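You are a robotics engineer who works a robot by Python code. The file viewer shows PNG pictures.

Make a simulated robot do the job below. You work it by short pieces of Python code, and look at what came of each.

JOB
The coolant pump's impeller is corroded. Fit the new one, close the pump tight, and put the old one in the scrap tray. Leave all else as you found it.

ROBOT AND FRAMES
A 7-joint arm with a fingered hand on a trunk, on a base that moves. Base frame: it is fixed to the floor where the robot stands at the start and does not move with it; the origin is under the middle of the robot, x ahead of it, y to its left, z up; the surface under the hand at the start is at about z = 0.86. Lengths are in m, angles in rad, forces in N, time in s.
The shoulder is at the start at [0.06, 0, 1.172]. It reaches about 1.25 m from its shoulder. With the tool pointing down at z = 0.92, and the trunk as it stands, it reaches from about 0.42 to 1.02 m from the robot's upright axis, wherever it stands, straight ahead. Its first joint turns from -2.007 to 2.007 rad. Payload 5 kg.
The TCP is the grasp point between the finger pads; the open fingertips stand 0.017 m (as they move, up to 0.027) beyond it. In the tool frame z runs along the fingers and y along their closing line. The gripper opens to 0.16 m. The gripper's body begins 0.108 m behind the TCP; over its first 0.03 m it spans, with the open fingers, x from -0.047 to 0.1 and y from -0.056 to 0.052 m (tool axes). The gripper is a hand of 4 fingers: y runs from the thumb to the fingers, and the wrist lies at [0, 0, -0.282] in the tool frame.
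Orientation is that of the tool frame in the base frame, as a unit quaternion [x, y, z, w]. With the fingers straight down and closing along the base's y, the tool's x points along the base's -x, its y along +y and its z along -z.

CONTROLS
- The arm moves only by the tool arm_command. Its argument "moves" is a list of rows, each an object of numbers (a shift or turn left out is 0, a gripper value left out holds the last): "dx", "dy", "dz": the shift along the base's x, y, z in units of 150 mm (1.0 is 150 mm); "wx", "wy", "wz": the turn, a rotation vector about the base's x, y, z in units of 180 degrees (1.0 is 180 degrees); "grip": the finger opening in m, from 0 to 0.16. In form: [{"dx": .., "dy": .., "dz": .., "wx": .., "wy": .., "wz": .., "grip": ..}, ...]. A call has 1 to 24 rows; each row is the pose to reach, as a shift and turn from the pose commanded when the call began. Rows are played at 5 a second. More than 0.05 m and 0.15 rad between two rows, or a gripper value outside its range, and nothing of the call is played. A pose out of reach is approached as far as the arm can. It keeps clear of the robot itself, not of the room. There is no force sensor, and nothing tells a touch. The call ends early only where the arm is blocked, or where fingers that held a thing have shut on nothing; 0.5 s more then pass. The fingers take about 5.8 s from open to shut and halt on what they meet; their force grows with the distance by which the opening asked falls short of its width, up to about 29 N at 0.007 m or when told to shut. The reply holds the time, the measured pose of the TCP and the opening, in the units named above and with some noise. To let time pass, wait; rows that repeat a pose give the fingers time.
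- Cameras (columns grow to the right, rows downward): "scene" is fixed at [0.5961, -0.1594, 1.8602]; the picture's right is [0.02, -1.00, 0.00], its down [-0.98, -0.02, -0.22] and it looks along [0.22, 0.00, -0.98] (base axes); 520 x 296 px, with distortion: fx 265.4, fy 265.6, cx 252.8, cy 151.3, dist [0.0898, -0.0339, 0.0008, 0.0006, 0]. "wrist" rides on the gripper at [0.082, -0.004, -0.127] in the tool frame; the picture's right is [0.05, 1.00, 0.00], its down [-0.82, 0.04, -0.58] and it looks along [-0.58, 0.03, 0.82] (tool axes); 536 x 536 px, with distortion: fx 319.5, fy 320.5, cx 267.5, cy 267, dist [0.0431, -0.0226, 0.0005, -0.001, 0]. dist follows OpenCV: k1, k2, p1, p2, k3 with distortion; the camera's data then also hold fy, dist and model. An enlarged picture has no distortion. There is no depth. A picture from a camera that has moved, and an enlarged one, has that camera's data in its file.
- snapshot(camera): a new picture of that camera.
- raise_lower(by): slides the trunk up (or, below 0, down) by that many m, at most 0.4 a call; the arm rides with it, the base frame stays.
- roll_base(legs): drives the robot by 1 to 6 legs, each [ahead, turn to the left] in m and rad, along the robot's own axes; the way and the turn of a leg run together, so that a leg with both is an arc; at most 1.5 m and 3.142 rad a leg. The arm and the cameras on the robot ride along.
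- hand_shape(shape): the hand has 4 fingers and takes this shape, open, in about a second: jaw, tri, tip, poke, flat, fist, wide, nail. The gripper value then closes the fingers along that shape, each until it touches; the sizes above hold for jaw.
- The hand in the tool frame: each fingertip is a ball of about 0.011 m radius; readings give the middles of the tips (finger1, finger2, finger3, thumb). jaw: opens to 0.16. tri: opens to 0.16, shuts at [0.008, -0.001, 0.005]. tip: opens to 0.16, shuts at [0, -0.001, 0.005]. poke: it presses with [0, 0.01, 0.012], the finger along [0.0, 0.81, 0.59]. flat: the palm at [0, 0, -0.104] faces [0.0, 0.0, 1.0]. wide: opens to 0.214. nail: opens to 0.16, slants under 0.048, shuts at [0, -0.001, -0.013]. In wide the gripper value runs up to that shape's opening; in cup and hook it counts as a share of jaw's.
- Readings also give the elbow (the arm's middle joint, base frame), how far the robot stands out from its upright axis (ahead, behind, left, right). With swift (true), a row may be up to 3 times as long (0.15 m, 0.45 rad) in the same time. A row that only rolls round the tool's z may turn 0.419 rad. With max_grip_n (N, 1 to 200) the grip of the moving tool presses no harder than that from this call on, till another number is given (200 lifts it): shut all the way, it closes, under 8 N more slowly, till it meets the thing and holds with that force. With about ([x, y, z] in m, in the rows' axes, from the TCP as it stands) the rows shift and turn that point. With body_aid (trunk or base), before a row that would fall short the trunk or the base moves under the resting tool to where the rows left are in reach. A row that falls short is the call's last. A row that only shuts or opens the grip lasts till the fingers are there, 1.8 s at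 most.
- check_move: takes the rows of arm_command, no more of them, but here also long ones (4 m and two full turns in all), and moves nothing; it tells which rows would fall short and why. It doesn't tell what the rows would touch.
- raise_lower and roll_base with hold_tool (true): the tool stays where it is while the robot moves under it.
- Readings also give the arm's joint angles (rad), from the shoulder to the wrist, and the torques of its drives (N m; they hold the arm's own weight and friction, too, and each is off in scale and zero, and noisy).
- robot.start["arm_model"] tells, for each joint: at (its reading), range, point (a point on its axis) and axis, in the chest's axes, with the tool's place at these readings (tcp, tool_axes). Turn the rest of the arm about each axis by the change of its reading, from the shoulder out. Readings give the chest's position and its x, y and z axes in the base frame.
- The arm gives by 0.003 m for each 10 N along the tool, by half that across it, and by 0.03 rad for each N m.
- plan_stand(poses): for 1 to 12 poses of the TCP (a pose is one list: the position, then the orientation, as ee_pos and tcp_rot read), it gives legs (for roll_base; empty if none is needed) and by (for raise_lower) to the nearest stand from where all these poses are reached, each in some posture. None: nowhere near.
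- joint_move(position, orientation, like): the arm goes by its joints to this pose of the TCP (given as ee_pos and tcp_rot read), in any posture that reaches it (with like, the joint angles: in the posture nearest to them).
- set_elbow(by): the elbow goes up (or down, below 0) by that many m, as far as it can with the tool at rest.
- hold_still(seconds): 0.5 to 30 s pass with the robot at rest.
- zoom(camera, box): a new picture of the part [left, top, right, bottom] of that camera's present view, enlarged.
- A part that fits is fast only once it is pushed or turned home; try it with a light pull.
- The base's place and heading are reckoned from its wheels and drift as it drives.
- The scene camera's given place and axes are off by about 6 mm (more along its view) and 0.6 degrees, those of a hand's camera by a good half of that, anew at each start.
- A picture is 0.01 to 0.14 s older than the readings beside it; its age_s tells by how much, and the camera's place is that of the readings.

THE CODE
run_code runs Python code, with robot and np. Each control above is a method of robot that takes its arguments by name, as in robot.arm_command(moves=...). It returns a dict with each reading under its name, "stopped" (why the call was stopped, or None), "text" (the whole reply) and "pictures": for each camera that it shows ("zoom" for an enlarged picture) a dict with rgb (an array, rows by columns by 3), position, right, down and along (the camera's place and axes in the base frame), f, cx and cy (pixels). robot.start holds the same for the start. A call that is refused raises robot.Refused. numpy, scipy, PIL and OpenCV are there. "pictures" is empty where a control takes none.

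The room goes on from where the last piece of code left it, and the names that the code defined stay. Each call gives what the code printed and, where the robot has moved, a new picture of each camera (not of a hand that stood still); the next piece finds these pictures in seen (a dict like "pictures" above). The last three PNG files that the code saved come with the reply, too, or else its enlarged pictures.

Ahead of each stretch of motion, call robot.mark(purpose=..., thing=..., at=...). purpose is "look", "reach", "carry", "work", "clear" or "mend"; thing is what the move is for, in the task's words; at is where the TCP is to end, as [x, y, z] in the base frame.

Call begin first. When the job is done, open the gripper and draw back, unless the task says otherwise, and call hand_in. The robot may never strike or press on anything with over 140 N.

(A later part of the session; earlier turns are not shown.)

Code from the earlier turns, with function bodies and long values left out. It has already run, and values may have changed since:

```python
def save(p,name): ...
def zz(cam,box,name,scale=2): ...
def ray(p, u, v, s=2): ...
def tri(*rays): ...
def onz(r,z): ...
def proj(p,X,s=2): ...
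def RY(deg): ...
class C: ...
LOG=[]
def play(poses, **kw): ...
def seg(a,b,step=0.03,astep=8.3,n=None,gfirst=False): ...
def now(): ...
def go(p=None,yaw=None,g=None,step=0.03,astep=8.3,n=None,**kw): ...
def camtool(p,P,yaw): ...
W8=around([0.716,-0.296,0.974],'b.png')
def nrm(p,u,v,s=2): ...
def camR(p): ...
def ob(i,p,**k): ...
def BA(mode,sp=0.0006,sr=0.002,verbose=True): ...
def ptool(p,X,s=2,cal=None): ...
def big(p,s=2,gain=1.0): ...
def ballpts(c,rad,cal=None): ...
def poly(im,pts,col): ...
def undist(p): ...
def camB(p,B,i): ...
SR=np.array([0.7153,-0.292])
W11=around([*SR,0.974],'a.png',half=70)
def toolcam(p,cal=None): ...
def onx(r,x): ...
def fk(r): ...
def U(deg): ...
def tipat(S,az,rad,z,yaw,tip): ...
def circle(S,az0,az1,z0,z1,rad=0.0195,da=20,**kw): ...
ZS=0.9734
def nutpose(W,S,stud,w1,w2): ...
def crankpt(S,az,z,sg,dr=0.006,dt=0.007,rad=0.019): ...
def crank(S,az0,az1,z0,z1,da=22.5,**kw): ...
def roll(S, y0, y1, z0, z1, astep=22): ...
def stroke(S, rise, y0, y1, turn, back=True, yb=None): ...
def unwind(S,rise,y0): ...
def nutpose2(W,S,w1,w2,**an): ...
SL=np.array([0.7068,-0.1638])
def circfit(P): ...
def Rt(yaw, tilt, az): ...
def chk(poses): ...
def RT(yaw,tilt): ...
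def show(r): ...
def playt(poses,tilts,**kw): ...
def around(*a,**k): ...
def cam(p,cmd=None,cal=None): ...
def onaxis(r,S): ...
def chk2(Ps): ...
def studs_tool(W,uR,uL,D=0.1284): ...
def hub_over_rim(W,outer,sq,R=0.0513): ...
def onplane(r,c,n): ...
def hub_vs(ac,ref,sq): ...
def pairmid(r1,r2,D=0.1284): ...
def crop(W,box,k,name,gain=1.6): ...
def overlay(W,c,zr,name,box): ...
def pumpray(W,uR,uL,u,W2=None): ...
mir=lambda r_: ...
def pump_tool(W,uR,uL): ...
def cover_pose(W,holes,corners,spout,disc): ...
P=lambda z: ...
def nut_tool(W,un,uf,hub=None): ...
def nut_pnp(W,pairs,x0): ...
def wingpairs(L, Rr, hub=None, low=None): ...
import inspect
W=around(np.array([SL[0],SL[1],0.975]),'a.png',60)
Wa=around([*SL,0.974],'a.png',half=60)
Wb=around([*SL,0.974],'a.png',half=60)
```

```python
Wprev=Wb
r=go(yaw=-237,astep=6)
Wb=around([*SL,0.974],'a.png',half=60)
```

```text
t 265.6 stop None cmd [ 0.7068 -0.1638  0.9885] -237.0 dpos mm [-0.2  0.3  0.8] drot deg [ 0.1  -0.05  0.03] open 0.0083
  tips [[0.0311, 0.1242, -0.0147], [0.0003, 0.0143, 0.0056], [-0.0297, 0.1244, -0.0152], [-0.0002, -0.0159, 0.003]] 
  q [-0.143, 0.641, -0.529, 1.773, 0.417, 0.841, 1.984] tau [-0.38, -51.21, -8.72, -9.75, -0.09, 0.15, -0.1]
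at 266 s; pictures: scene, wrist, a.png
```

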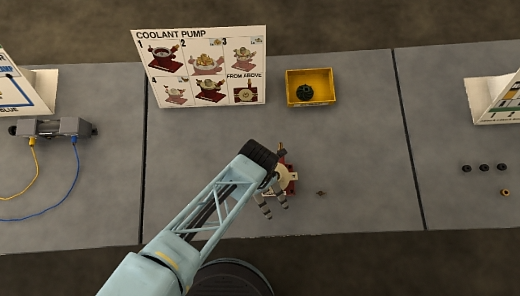

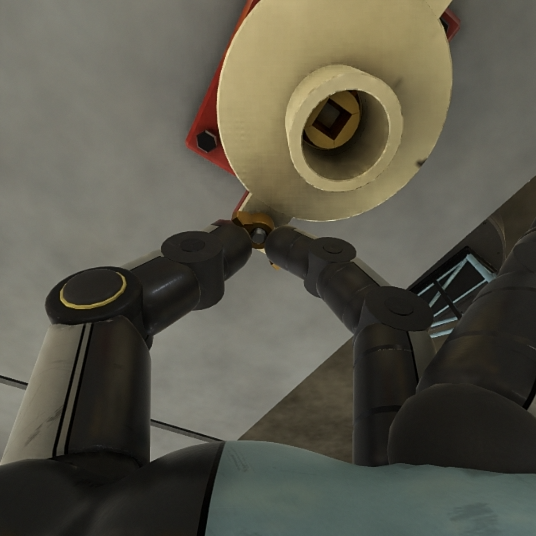

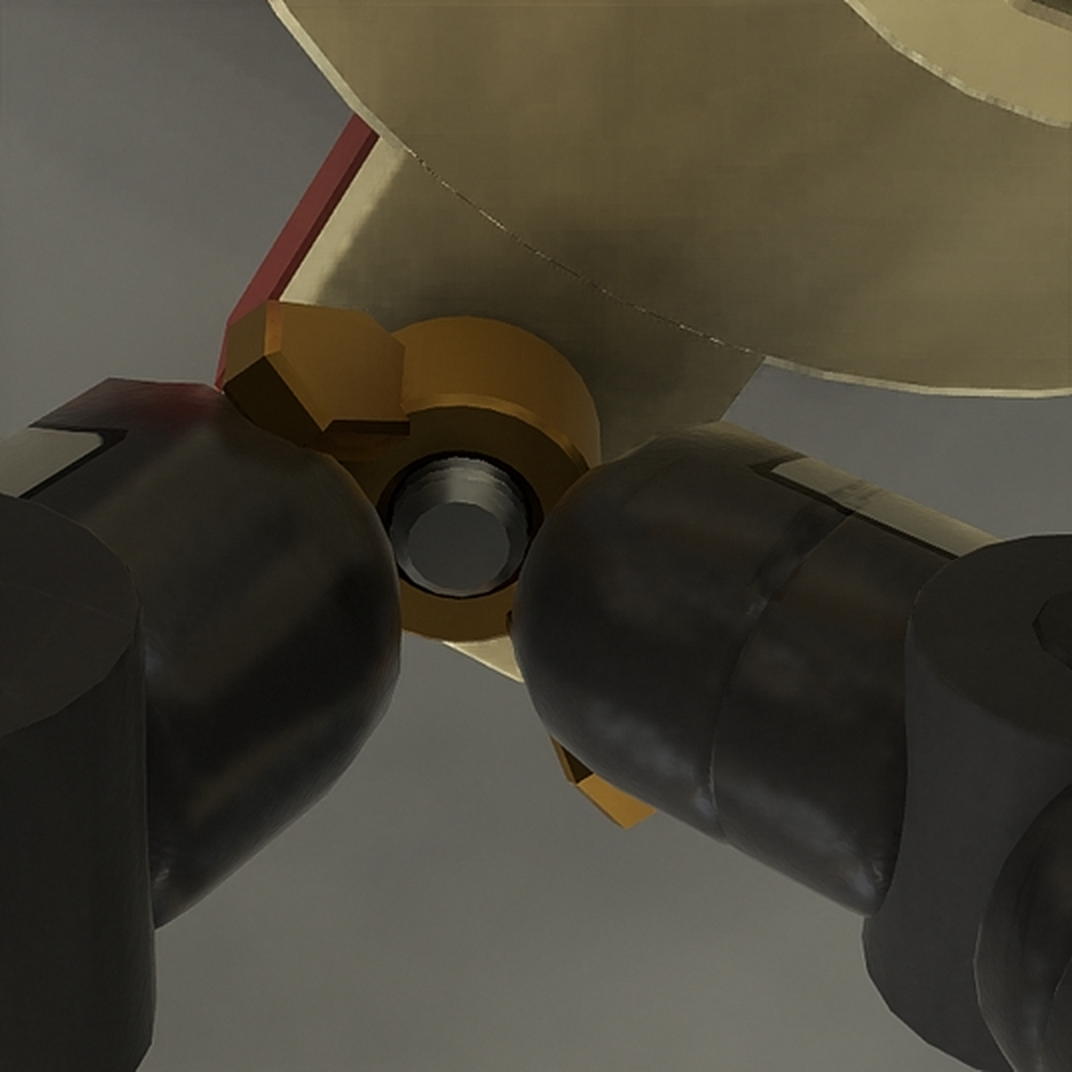

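```python
W237=Wb
r=go(yaw=-265,astep=7)
Wb=around([*SL,0.974],'a.png',half=60)
```

```text
t 266.8 stop None cmd [ 0.7068 -0.1638  0.9885] -265.0 dpos mm [0.3 0.6 1.4] drot deg [ 0.08 -0.08  0.11] open 0.0073
  tips [[0.0311, 0.1242, -0.0147], [0.0003, 0.015, 0.0064], [-0.0297, 0.1244, -0.0152], [0.0001, -0.0167, 0.0036]] 
  q [-0.223, 0.672, -0.646, 1.773, 0.515, 0.867, 2.395] tau [-0.41, -50.82, -9.86, -11.35, 0.1, 0.25, -0.21]
at 267 s; pictures: scene, wrist, a.png
```

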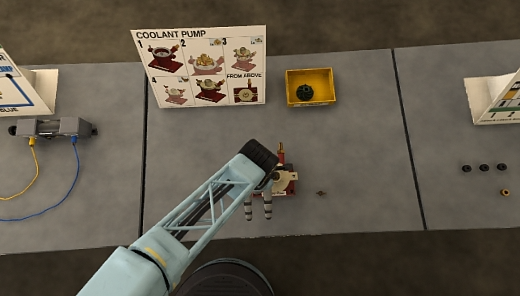

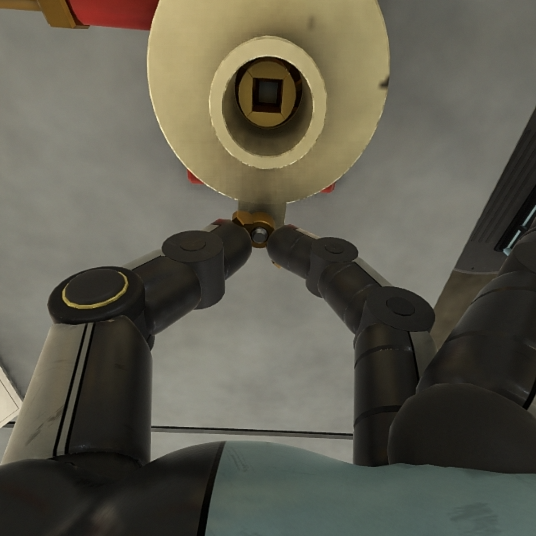

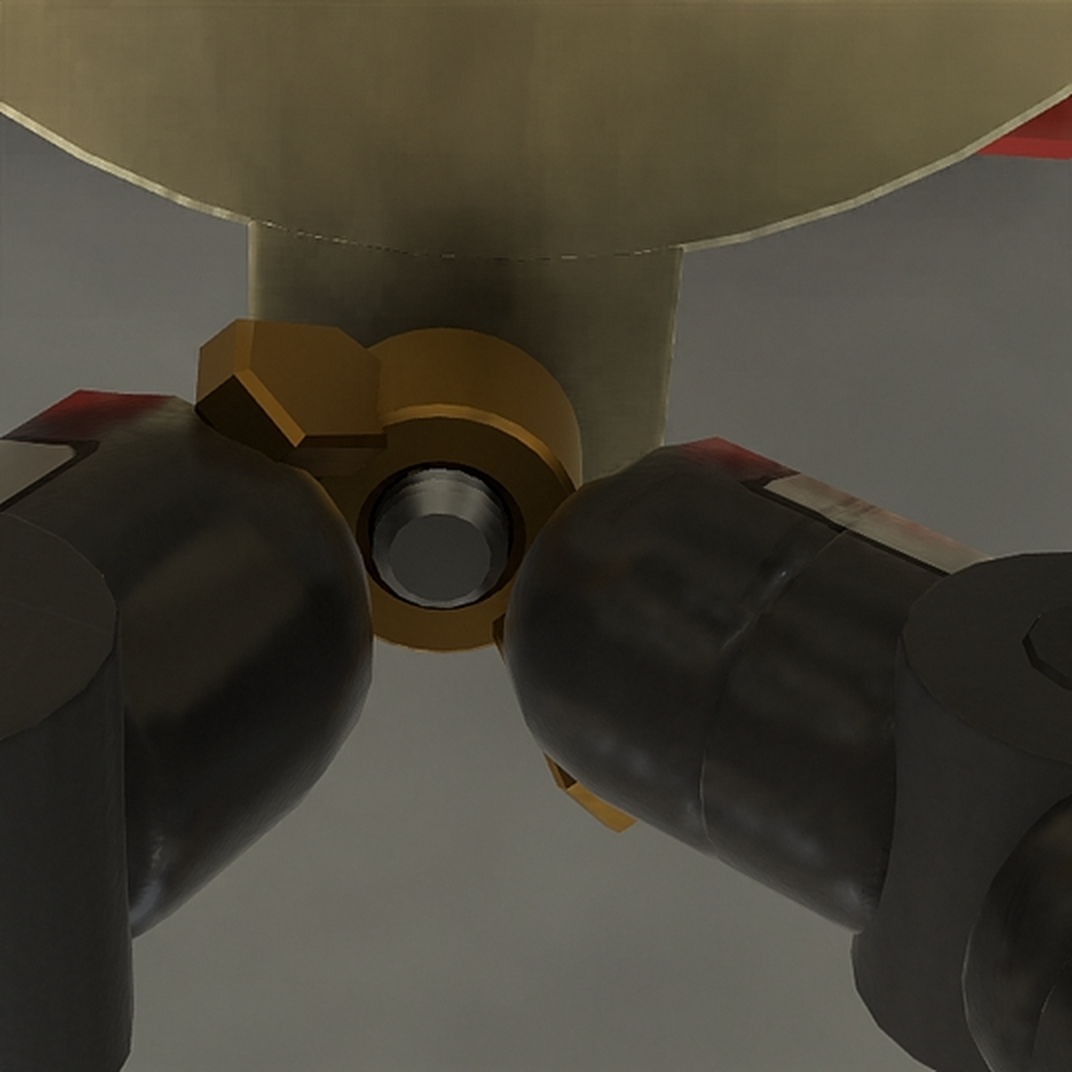

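```python
def axis_z(W,S,stud,pts):
    a=cam(W); off=np.array([*S,ZS])-onz(ray(a,*stud),ZS); a['position']=a['position']+off
    best=None
    for z in np.arange(0.95,1.0,0.00002):
        A=onz(ray(a,*pts[0]),z);B=onz(ray(a,*pts[1]),z);e=np.linalg.norm((A+B)[:2]/2-S)
        if best is None or e<best[0]: best=(e,z,np.linalg.norm(A-B))
    return round((best[1]-ZS)*1000,2),round(best[2]*1000,2),round(best[0]*1000,2)
h=lambda *p:(p[0]/2,p[1]/2)
print('hover',axis_z(W,SL,h(435,549),[h(435,423),h(435,648)]),axis_z(W,SL,h(435,549),[h(435,464),h(435,607)]))
print('237',axis_z(W237,SL,h(460,546),[h(460,408),h(460,640)]),axis_z(W237,SL,h(460,546),[h(460,451),h(460,599)]))
print('265',axis_z(Wb,SL,h(441,557),[h(441,418),h(441,650)]),axis_z(Wb,SL,h(441,557),[h(441,461),h(441,609)]))
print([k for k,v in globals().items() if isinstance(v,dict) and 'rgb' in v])
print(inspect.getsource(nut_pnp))
```

```text
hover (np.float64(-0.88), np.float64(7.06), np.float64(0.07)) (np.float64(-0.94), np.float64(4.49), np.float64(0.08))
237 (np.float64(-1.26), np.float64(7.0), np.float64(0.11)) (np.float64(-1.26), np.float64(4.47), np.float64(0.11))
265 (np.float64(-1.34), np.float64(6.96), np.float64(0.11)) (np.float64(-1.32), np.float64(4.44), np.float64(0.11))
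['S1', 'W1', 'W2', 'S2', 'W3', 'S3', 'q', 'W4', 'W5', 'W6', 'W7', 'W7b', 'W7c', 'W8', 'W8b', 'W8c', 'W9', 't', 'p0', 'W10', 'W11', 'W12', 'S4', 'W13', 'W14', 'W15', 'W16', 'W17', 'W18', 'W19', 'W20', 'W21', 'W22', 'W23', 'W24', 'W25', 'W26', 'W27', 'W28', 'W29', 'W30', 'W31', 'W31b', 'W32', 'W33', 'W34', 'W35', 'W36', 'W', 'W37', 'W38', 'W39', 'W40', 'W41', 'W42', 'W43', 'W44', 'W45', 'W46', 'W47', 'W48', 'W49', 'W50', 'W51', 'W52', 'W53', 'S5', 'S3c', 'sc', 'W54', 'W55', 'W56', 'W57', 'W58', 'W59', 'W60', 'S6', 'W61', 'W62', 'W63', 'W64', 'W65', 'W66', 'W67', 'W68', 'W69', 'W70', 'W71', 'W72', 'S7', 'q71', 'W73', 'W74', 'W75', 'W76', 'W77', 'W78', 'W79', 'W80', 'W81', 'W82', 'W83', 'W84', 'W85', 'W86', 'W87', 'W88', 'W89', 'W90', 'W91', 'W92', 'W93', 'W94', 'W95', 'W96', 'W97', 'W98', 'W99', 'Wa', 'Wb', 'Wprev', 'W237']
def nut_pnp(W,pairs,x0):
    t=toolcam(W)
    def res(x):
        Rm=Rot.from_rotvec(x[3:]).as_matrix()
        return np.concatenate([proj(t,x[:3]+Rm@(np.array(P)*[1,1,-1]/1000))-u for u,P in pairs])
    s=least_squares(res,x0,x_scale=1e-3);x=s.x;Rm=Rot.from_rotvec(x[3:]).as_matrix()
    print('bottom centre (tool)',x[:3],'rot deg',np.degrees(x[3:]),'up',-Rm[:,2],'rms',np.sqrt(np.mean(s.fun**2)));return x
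at 267 s; pictures: none, as the robot has not moved
```

```python
h=lambda *p:p
print('hover',axis_z(W,SL,h(435,549),[h(435,423),h(435,648)]),axis_z(W,SL,h(435,549),[h(435,464),h(435,607)]))
print('237',axis_z(W237,SL,h(460,546),[h(460,408),h(460,640)]),axis_z(W237,SL,h(460,546),[h(460,451),h(460,599)]))
print('265',axis_z(Wb,SL,h(441,557),[h(441,418),h(441,650)]),axis_z(Wb,SL,h(441,557),[h(441,461),h(441,609)]))
from PIL import Image, ImageDraw
names=['W%d'%i for i in range(1,31)]
M=Image.new('RGB',(6*260,5*260))
for i,n in enumerate(names):
    im=Image.fromarray(np.asarray(globals()[n]['rgb']).astype('uint8')).resize((260,260)); ImageDraw.Draw(im).text((4,4),n+' '+str(globals()[n]['rgb'].shape[0]),fill=(255,255,0)); M.paste(im,((i%6)*260,(i//6)*260))
M.save('m.png')
```

```text
hover (np.float64(-1.44), np.float64(15.93), np.float64(0.03)) (np.float64(-1.68), np.float64(10.14), np.float64(0.03))
237 (np.float64(-2.2), np.float64(15.85), np.float64(0.05)) (np.float64(-2.3), np.float64(10.12), np.float64(0.05))
265 (np.float64(-2.32), np.float64(15.81), np.float64(0.05)) (np.float64(-2.42), np.float64(10.09), np.float64(0.05))
at 267 s; pictures: m.png
```

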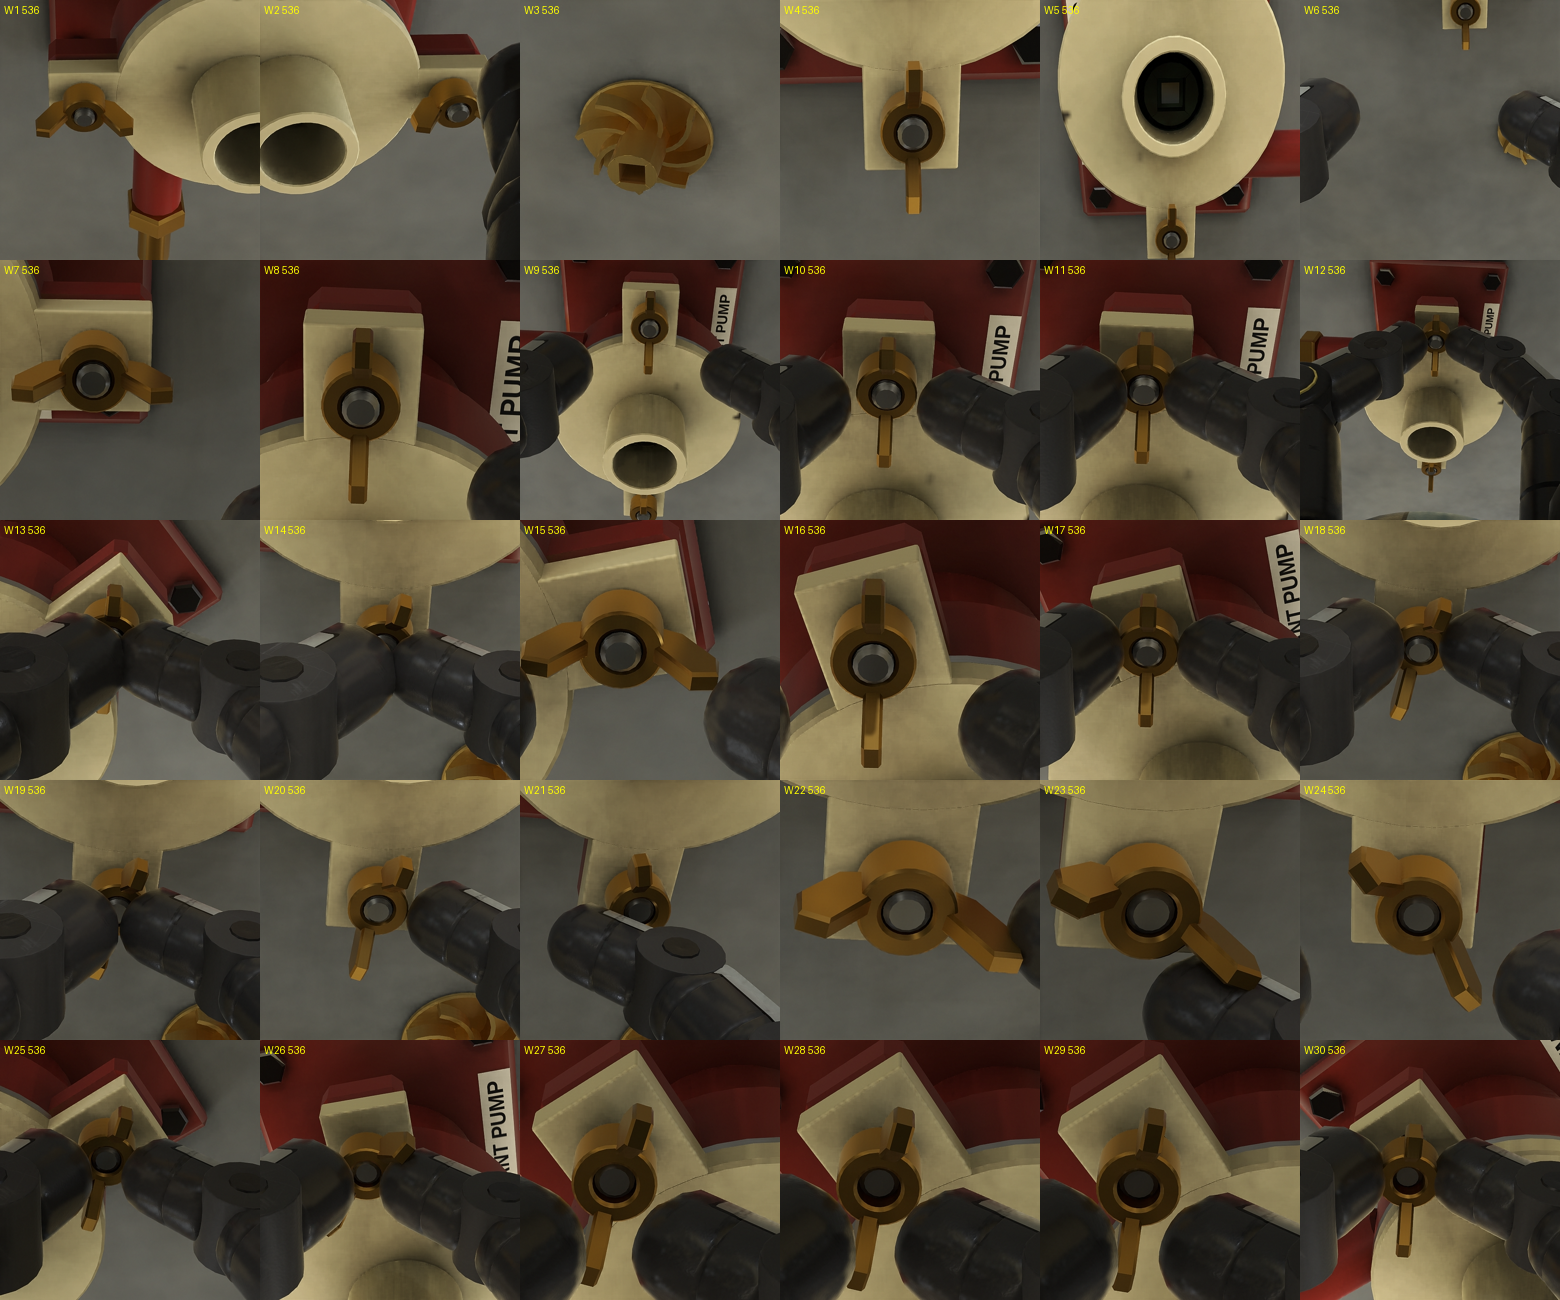

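```python
for n,f in (('W8','a.png'),('W11','b.png')):
    Image.fromarray(np.asarray(globals()[n]['rgb']).astype('uint8')).resize((1072,1072),Image.LANCZOS).save(f)
print(W8.keys(),Wb.keys())
```

```text
dict_keys(['position', 'right', 'down', 'along', 'f', 'cx', 'cy', 'age_s', 'rgb', 'cmd', 'r', 'full']) dict_keys(['position', 'right', 'down', 'along', 'f', 'cx', 'cy', 'age_s', 'rgb', 'cmd', 'r', 'full', 'tilt'])
at 267 s; pictures: a.png, b.png
```

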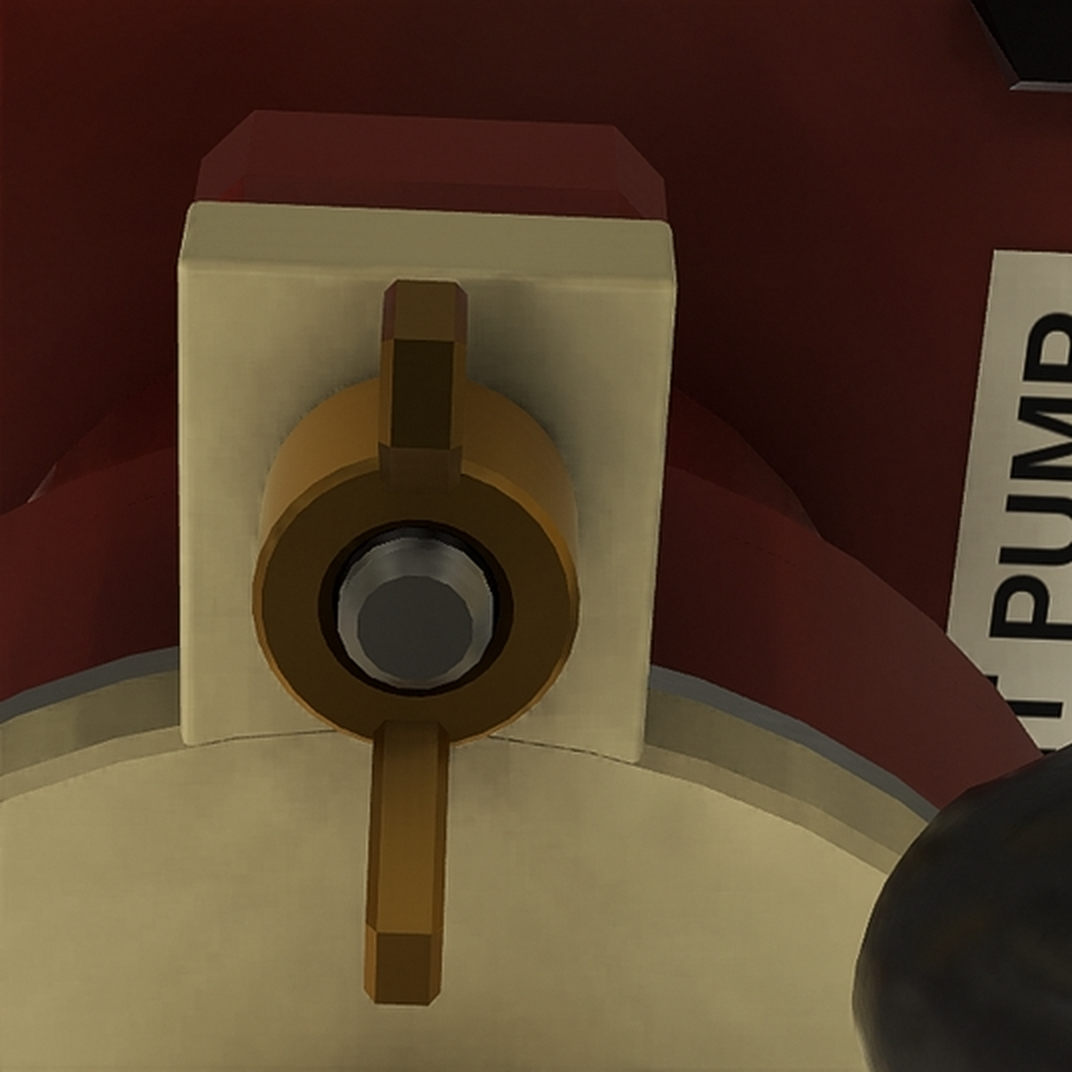

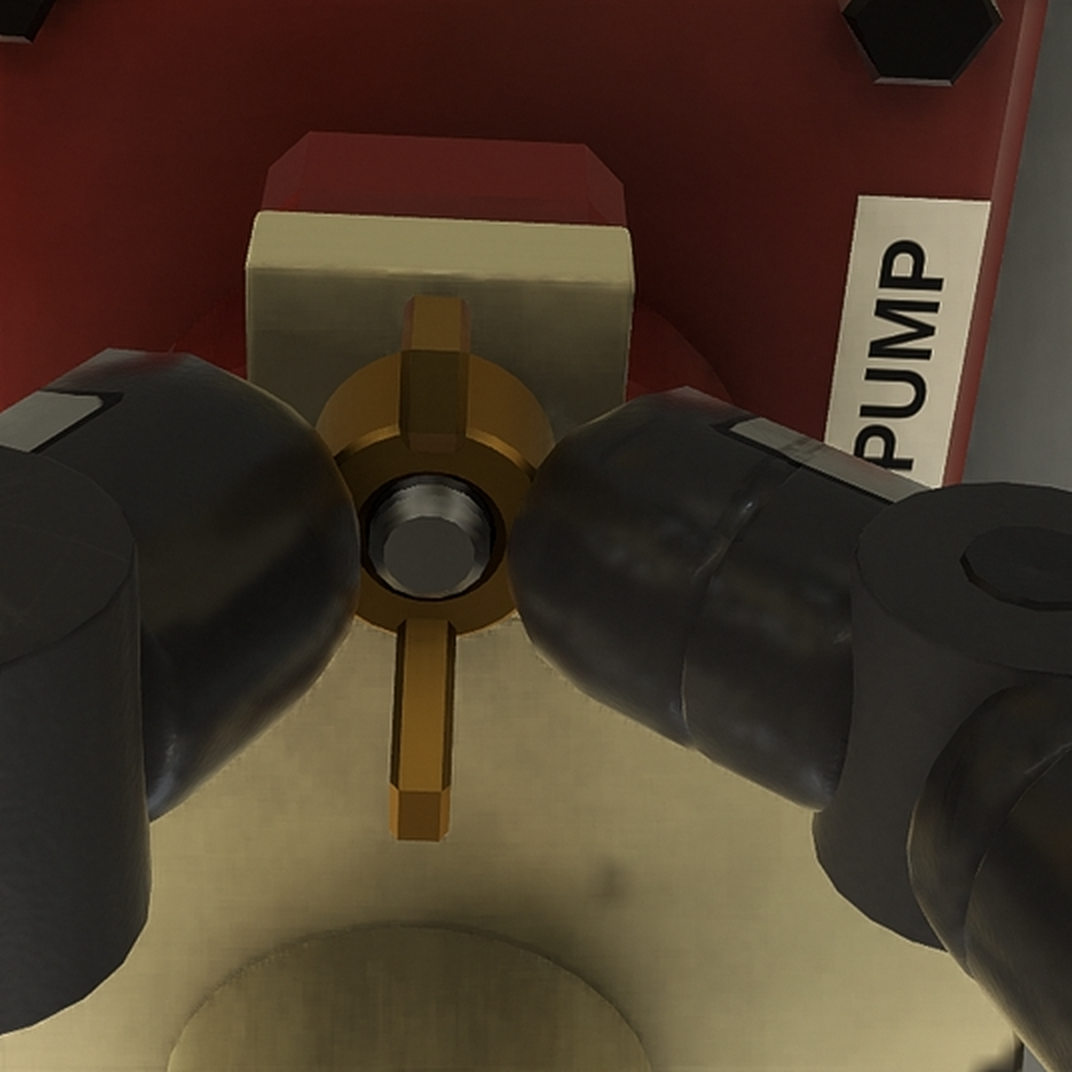

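```python
print(W8['f'],W8['cx'],Wb['f'],Wb['cx'])
print('W8',axis_z(W8,SR,h(415,628),[h(416,519),h(415,697)]))
print('W11',axis_z(W11,SR,h(429,556),[h(430,468),h(429,602)]))
def crop(Wx,c,s=70,k=4):
    im=Image.fromarray(np.asarray(Wx['rgb']).astype('uint8')).resize((1072,1072),Image.LANCZOS).crop((c[0]-2*s,c[1]-2*s,c[0]+2*s,c[1]+2*s)).resize((560,560),Image.LANCZOS)
    return Image.fromarray((255*(np.asarray(im)/255.)**0.6).astype('uint8'))
M=Image.new('RGB',(1680,560))
M.paste(crop(W11,(429,535),65),(0,0));M.paste(crop(Wb,(441,535),70),(560,0));M.paste(crop(W237,(460,525),70),(1120,0));M.save('m.png')
```

```text
1904.2 253.1 1430.0 256.6
W8 (np.float64(-2.12), np.float64(10.18), np.float64(0.02))
W11 (np.float64(-2.46), np.float64(10.4), np.float64(0.03))
at 267 s; pictures: m.png
```

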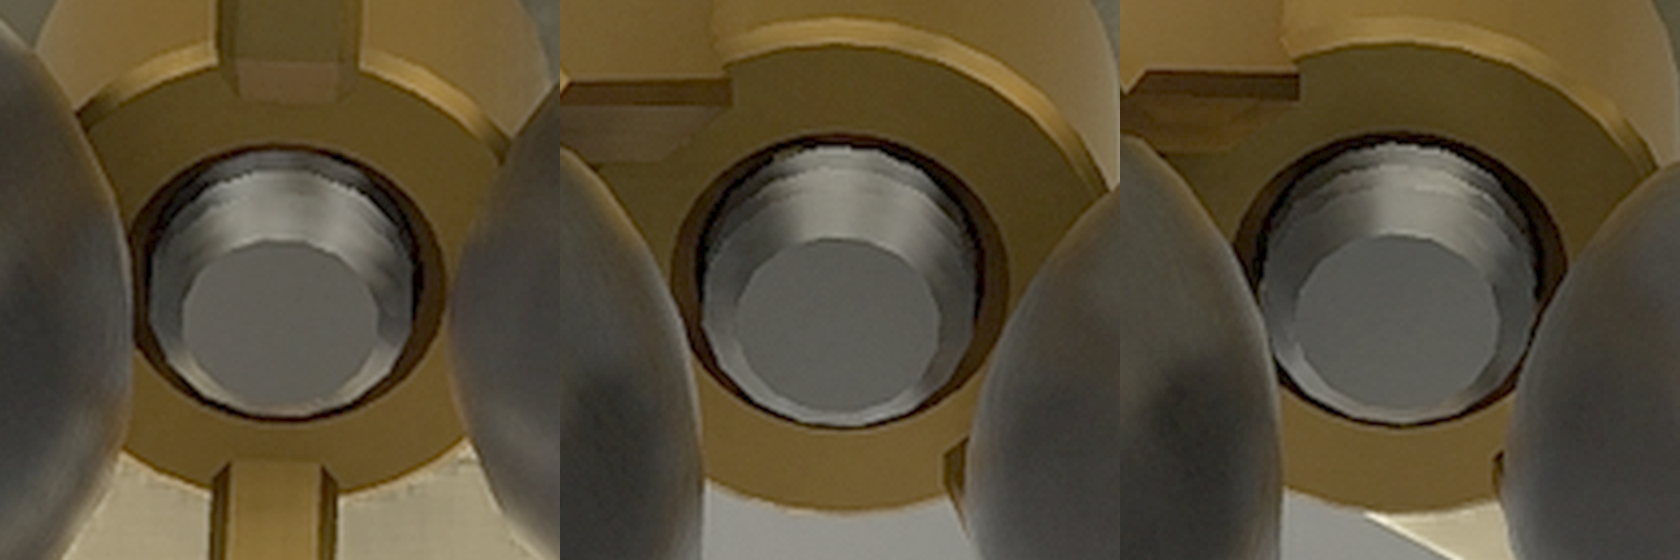

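```python
z=robot.zoom(camera='scene',box=[185,25,275,76])['pictures']['zoom']
Image.fromarray(np.asarray(z['rgb']).astype('uint8')).resize((1560,888),Image.LANCZOS).save('a.png')
z=robot.zoom(camera='scene',box=[150,62,240,113])['pictures']['zoom']
Image.fromarray(np.asarray(z['rgb']).astype('uint8')).resize((1560,888),Image.LANCZOS).save('b.png')
print(W11['cmd'],W8['cmd'],Wb['cmd'])
for p,y,g,r in LOG[:22]: print(np.round(p,4),y,g,r['time'],r['joint torques'][-1],r['opening'],r['fingertips'][1],r['fingertips'][3])
```

```text
(array([ 0.7153, -0.292 ,  0.9795]), -266.1) (array([ 0.716, -0.296,  1.02 ]), -266.3) (array([ 0.7068, -0.1638,  0.9885]), -265.0)
[ 0.7   -0.298  1.08 ] -90.0 0.05 3.6 -0.13 0.0497 [0.0001, 0.0334, 0.0073] [0.0002, -0.0395, 0.0053]
[ 0.716 -0.296  1.05 ] -178.0 0.04 6.3 -0.19 0.0399 [0.0004, 0.0298, 0.0056] [0.0006, -0.0319, 0.0037]
[ 0.716 -0.296  1.02 ] -266.3 0.04 9.0 -0.25 0.0399 [0.0004, 0.0298, 0.0056] [0.0006, -0.0319, 0.0037]
[ 0.7153 -0.292   0.983 ] -266.1 0.026 10.2 -0.19 0.024 [0.0007, 0.0177, 0.0051] [-0.0005, -0.0235, 0.0031]
[ 0.7153 -0.292   0.9795] -266.1 0.0 11.9 -0.14 0.0131 [-0.0002, 0.0155, 0.0062] [0.0003, -0.0174, 0.0029]
[ 0.7153 -0.292   0.9795] -216.10000000000002 0.0 13.3 -0.09 0.0103 [0.0004, 0.0091, 0.0025] [0.0003, -0.0104, 0.0004]
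[ 0.7153 -0.292   0.983 ] -86.1 0.0 15.4 -0.08 0.0094 [0.0, 0.0096, 0.0038] [-0.0001, -0.0103, 0.0012]
[ 0.7153 -0.292   1.003 ] -190.0 0.03 17.2 -0.22 0.0287 [0.0007, 0.0255, 0.0062] [-0.0005, -0.0271, 0.0039]
[ 0.7153 -0.292   1.003 ] -284.0 0.03 18.5 -0.07 0.0287 [0.0007, 0.0255, 0.0062] [-0.0005, -0.0271, 0.0039]
[ 0.7153 -0.292   0.9785] -284.0 0.03 19.2 -0.11 0.0287 [0.0007, 0.0255, 0.0062] [-0.0005, -0.0271, 0.0039]
[ 0.7153 -0.292   0.9785] -284.0 0.0 20.7 -0.11 0.013 [0.0002, 0.018, 0.0054] [0.0007, -0.0195, 0.0045]
[ 0.7153 -0.2925  0.9792] -84.0 0.0 23.7 -0.32 0.0089 [0.0001, 0.0165, 0.006] [0.0001, -0.0156, 0.004]
[ 0.7153 -0.292   0.9832] -84.0 0.0 24.3 -0.29 0.0085 [0.0001, 0.0165, 0.006] [0.0001, -0.0156, 0.004]
[ 0.7153 -0.29    0.99  ] -84.0 0.0 25.0 -0.19 0.0057 [0.0002, 0.0122, 0.0046] [0.0006, -0.0113, 0.0032]
[ 0.6993 -0.2931  0.9845] -86.0 0.05 26.9 -0.21 0.05 [0.0, 0.0357, 0.0065] [-0.0003, -0.0365, 0.0036]
[ 0.6609 -0.2958  0.9843] -86.0 0.05 29.2 0.03 0.0485 [0.0, 0.0316, 0.0052] [-0.0003, -0.0365, 0.0036]
[ 0.6988 -0.2933  0.9848] -86.0 0.05 31.8 -0.22 0.0574 [-0.001, 0.044, 0.0073] [-0.0003, -0.0365, 0.0036]
[ 0.667  -0.2964  0.983 ] -86.0 0.05 34.3 -0.06 0.0478 [0.0006, 0.0318, 0.0061] [0.0008, -0.0375, 0.0039]
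[ 0.6881 -0.312   0.9833] -86.0 0.05 35.6 0.45 0.0425 [0.0002, 0.0205, 0.0025] [0.0008, -0.0375, 0.0039]
[ 0.7153 -0.292   1.004 ] -86.0 0.03 38.8 -0.2 0.0338 [-0.0001, 0.0266, 0.0058] [-0.0003, -0.0291, 0.004]
[ 0.7153 -0.292   1.004 ] -212.0 0.007 40.5 -0.32 0.0085 [-0.0001, 0.0146, 0.0061] [-0.0002, -0.0162, 0.0049]
[ 0.7153 -0.292   0.9905] -212.0 0.007 41.3 -0.23 0.0066 [-0.0005, 0.0154, 0.0062] [-0.0002, -0.0162, 0.0049]
at 267 s; pictures: a.png, b.png
```

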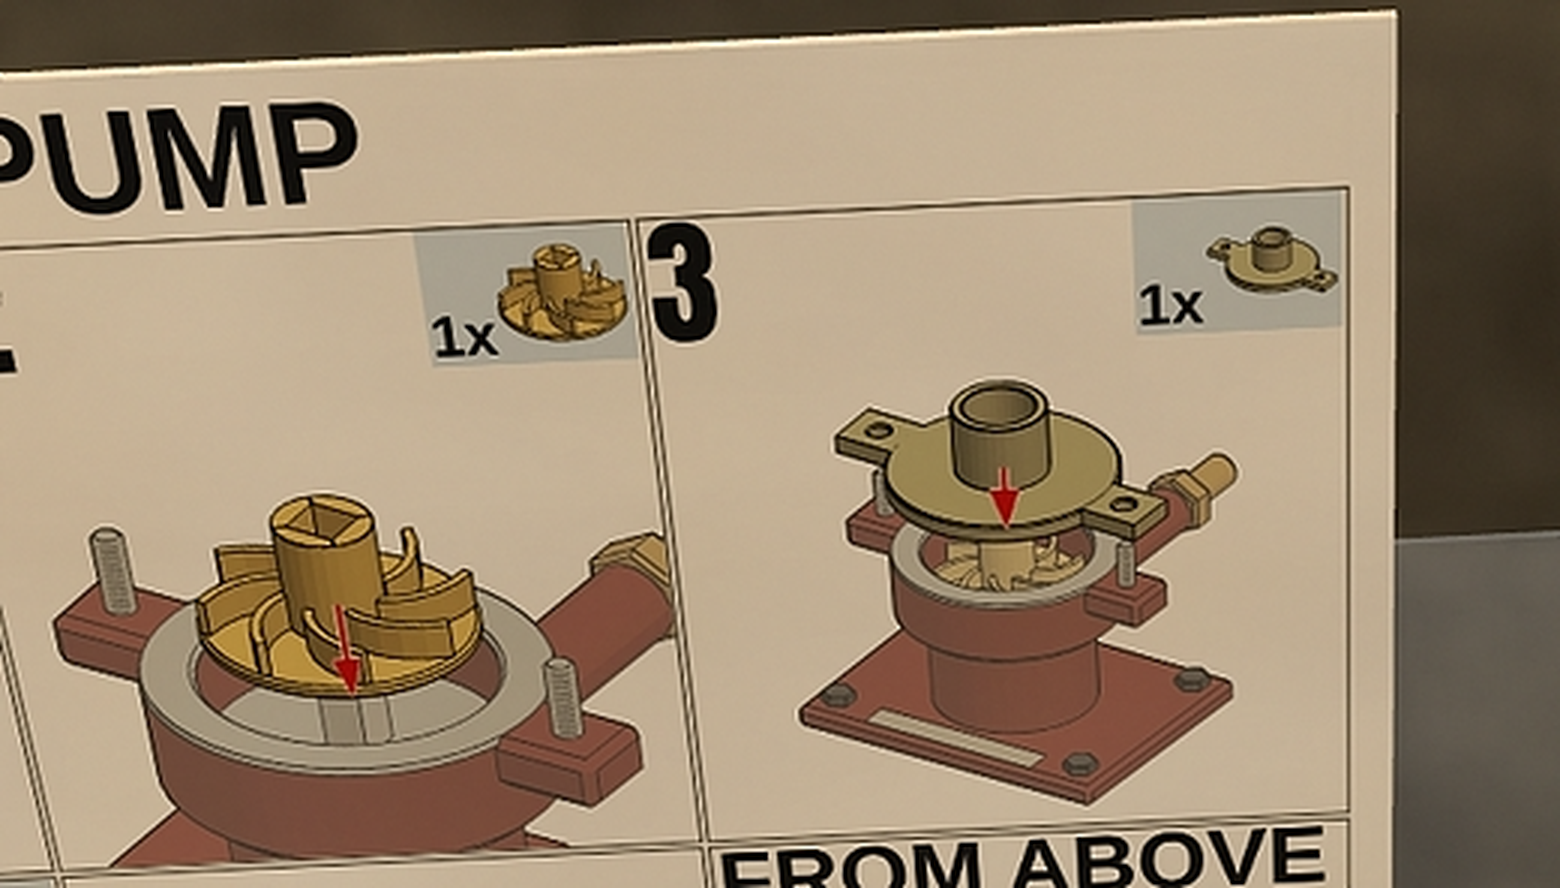

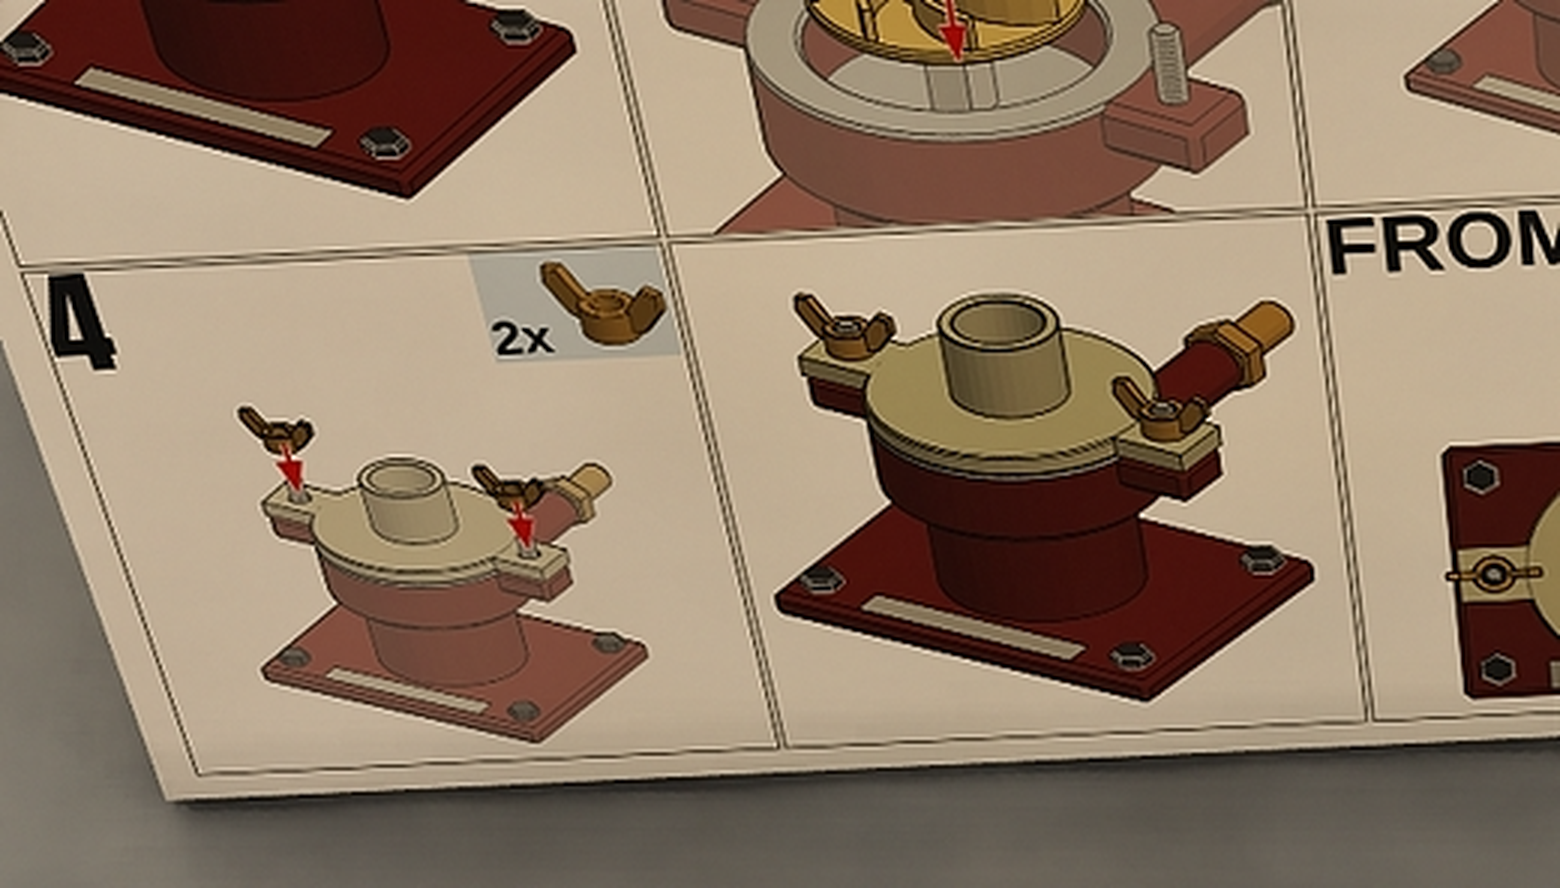

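```python
W265=Wb
r=go(yaw=-292,astep=7)
Wb=around([*SL,0.974],'a.png',half=60)
```

```text
t 268.0 stop None cmd [ 0.7068 -0.1638  0.9885] -292.0 dpos mm [-0.1  0.6  2. ] drot deg [-0.03 -0.16  0.24] open 0.0065
  tips [[0.0311, 0.1242, -0.0147], [-0.0001, 0.0159, 0.007], [-0.0297, 0.1244, -0.0152], [0.0, -0.017, 0.0043]] 
  q [-0.298, 0.71, -0.756, 1.775, 0.607, 0.901, 2.794] tau [0.4, -48.93, -10.72, -10.82, 0.17, 0.21, 0.0]
at 268 s; pictures: scene, wrist, a.png
```

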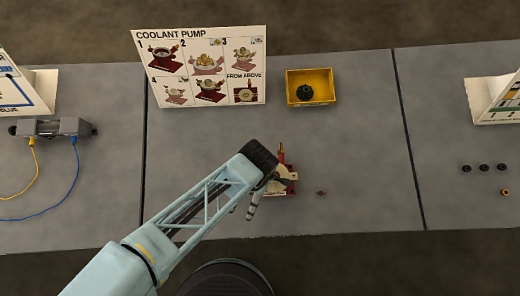

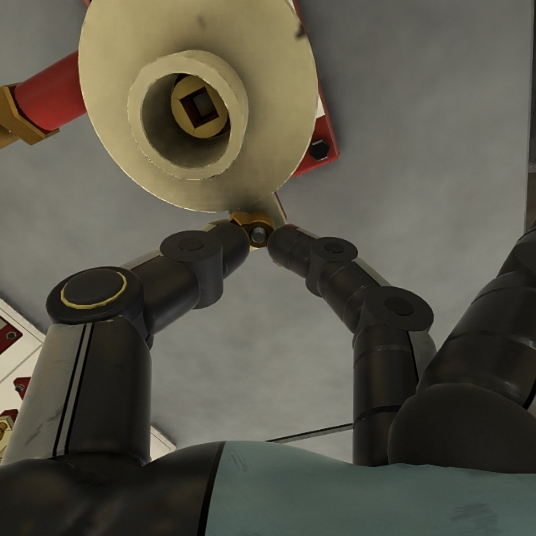

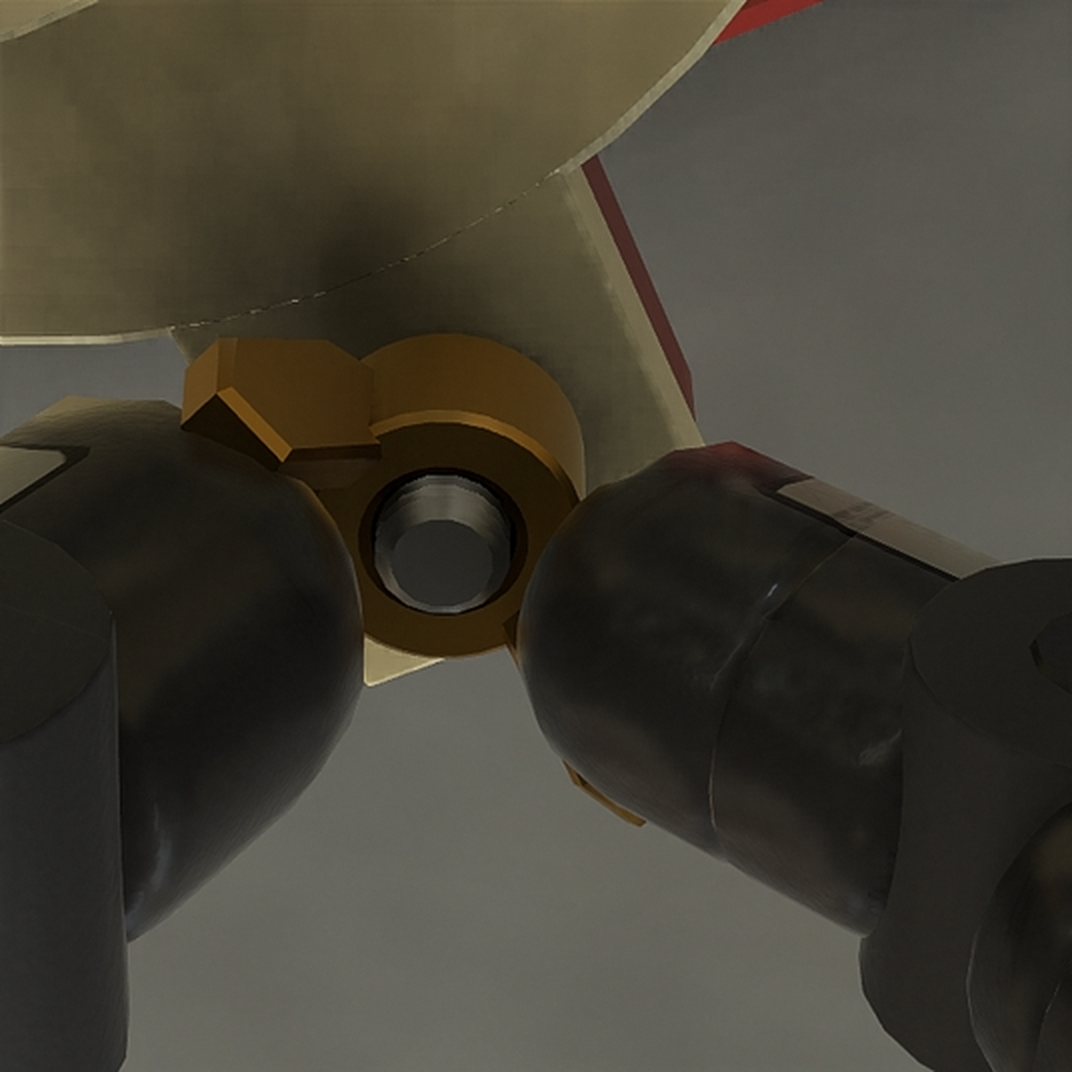

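```python
from scipy import ndimage as ndi
from scipy.optimize import minimize
W292=Wb
def circ_fit(Wx,S,stud_px,verbose=True):
    a=cam(Wx); off=np.array([*S,ZS])-onz(ray(a,*stud_px),ZS); a['position']=a['position']+off
    img=np.asarray(Wx['rgb']).astype(float); L=np.log(img+12)
    gy=ndi.gaussian_filter(L,(0.8,0.8,0),order=(1,0,0));gx=ndi.gaussian_filter(L,(0.8,0.8,0),order=(0,1,0))
    d=(a['position']-np.array([*S,ZS]))[:2];az0=np.arctan2(d[1],d[0])
    def pr(X):
        v=X-a['position'];zc=v@a['along'];return np.stack([Wx['cx']+Wx['f']*(v@a['right'])/zc,Wx['cy']+Wx['f']*(v@a['down'])/zc],-1)
    def sc(c,r,z,angs):
        t=az0+np.radians(angs);u=np.stack([np.cos(t),np.sin(t),0*t],-1)
        P=pr(np.array([c[0],c[1],z])+r*u);Q=pr(np.array([c[0],c[1],z])+(r+1e-4)*u);n=(Q-P);n/=np.linalg.norm(n,axis=1)[:,None]
        g=np.stack([ndi.map_coordinates(gx[...,k],P[:,::-1].T,order=1)*n[:,0]+ndi.map_coordinates(gy[...,k],P[:,::-1].T,order=1)*n[:,1] for k in range(3)],-1)
        return np.mean(np.sqrt(np.linalg.norm(g,axis=1)))
    full=np.arange(0,360,4.)
    def opt(f,x0,rng,n=400):
        rs=np.random.RandomState(0);best=max(([f(x),x] for x in [np.array(x0)]+[np.array(x0)+rs.uniform(-1,1,len(x0))*rng for _ in range(n)]),key=lambda t:t[0])
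        s=minimize(lambda x:-f(x),best[1],method='Nelder-Mead',options=dict(initial_simplex=np.vstack([best[1],best[1]+0.05*np.eye(len(x0))]),xatol=1e-3,fatol=1e-7));return s.x
    x=opt(lambda x:sc(S+x[:2]/1000,x[2]/1000,ZS,full),[0,0,2.9],np.array([.25,.25,.15]))
    c=S+x[:2]/1000
    ang=np.r_[np.arange(-12,40,1.),np.arange(165,195,1.)]
    y=opt(lambda y:sc(c,y[0]/1000,ZS+y[1]/1000,np.r_[np.arange(-15,15,1.),np.arange(165,195,1.)]),[5.05,-2.2],np.array([.08,.7]))
    y2=opt(lambda y:sc(c,y[0]/1000,ZS+y[1]/1000,np.r_[np.arange(-15,15,1.)])+sc(c,y[0]/1000,ZS+y[1]/1000,np.r_[np.arange(165,195,1.)]),[7.9,-2.2],np.array([.08,.7]))
    zb=opt(lambda y:sc(c,0.0086,ZS+y[0]/1000,np.arange(-15,15,1.)),[-12.5],np.array([1.5]),100)
    print('stud',np.round(x,2),'hole r,z',np.round(y,2),'top r,z',np.round(y2,2),'bottom z',np.round(zb,2))
for n,Wx,px in (('140',Wa,(497,525)),('213',Wprev,(421,530)),('237',W237,(460,546)),('265',W265,(441,557)),('292',W292,(443,563))):
    print(n,end=' ');circ_fit(Wx,np.array(SL),px)
```

```text
140 stud [-0.15  0.12  2.98] hole r,z [ 4.89 -2.39] top r,z [ 7.97 -2.05] bottom z [-12.4]
213 stud [-0.04  0.02  2.98] hole r,z [ 5.05 -2.26] top r,z [ 8.01 -2.2 ] bottom z [-12.64]
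237 stud [0.1  0.07 2.99] hole r,z [ 4.96 -2.58] top r,z [ 8.05 -2.29] bottom z [-12.8]
265 stud [0.08 0.04 2.98] hole r,z [ 4.96 -2.61] top r,z [ 7.98 -2.42] bottom z [-12.72]
292 stud [ 0.09 -0.02  2.97] hole r,z [ 4.98 -2.63] top r,z [ 7.98 -2.42] bottom z [-12.8]
at 268 s; pictures: none, as the robot has not moved
```

```python
r=play([(C.p,C.yaw,0.0)],max_grip_n=15)
Wb=around([*SL,0.974],'a.png',half=60)
```

```text
t 268.9 stop None cmd [ 0.7068 -0.1638  0.9885] -292.0 dpos mm [-1.1  2.3  2.2] drot deg [-0.19 -0.13  0.49] open 0.004
  tips [[0.0295, 0.1123, -0.0039], [0.0003, 0.01, 0.0044], [-0.0307, 0.111, -0.004], [0.0004, -0.0096, 0.0014]] 
  q [-0.298, 0.71, -0.756, 1.777, 0.606, 0.901, 2.791] tau [-0.06, -51.0, -11.36, -12.44, 0.43, -0.84, -0.06]
at 269 s; pictures: scene, wrist, a.png
```

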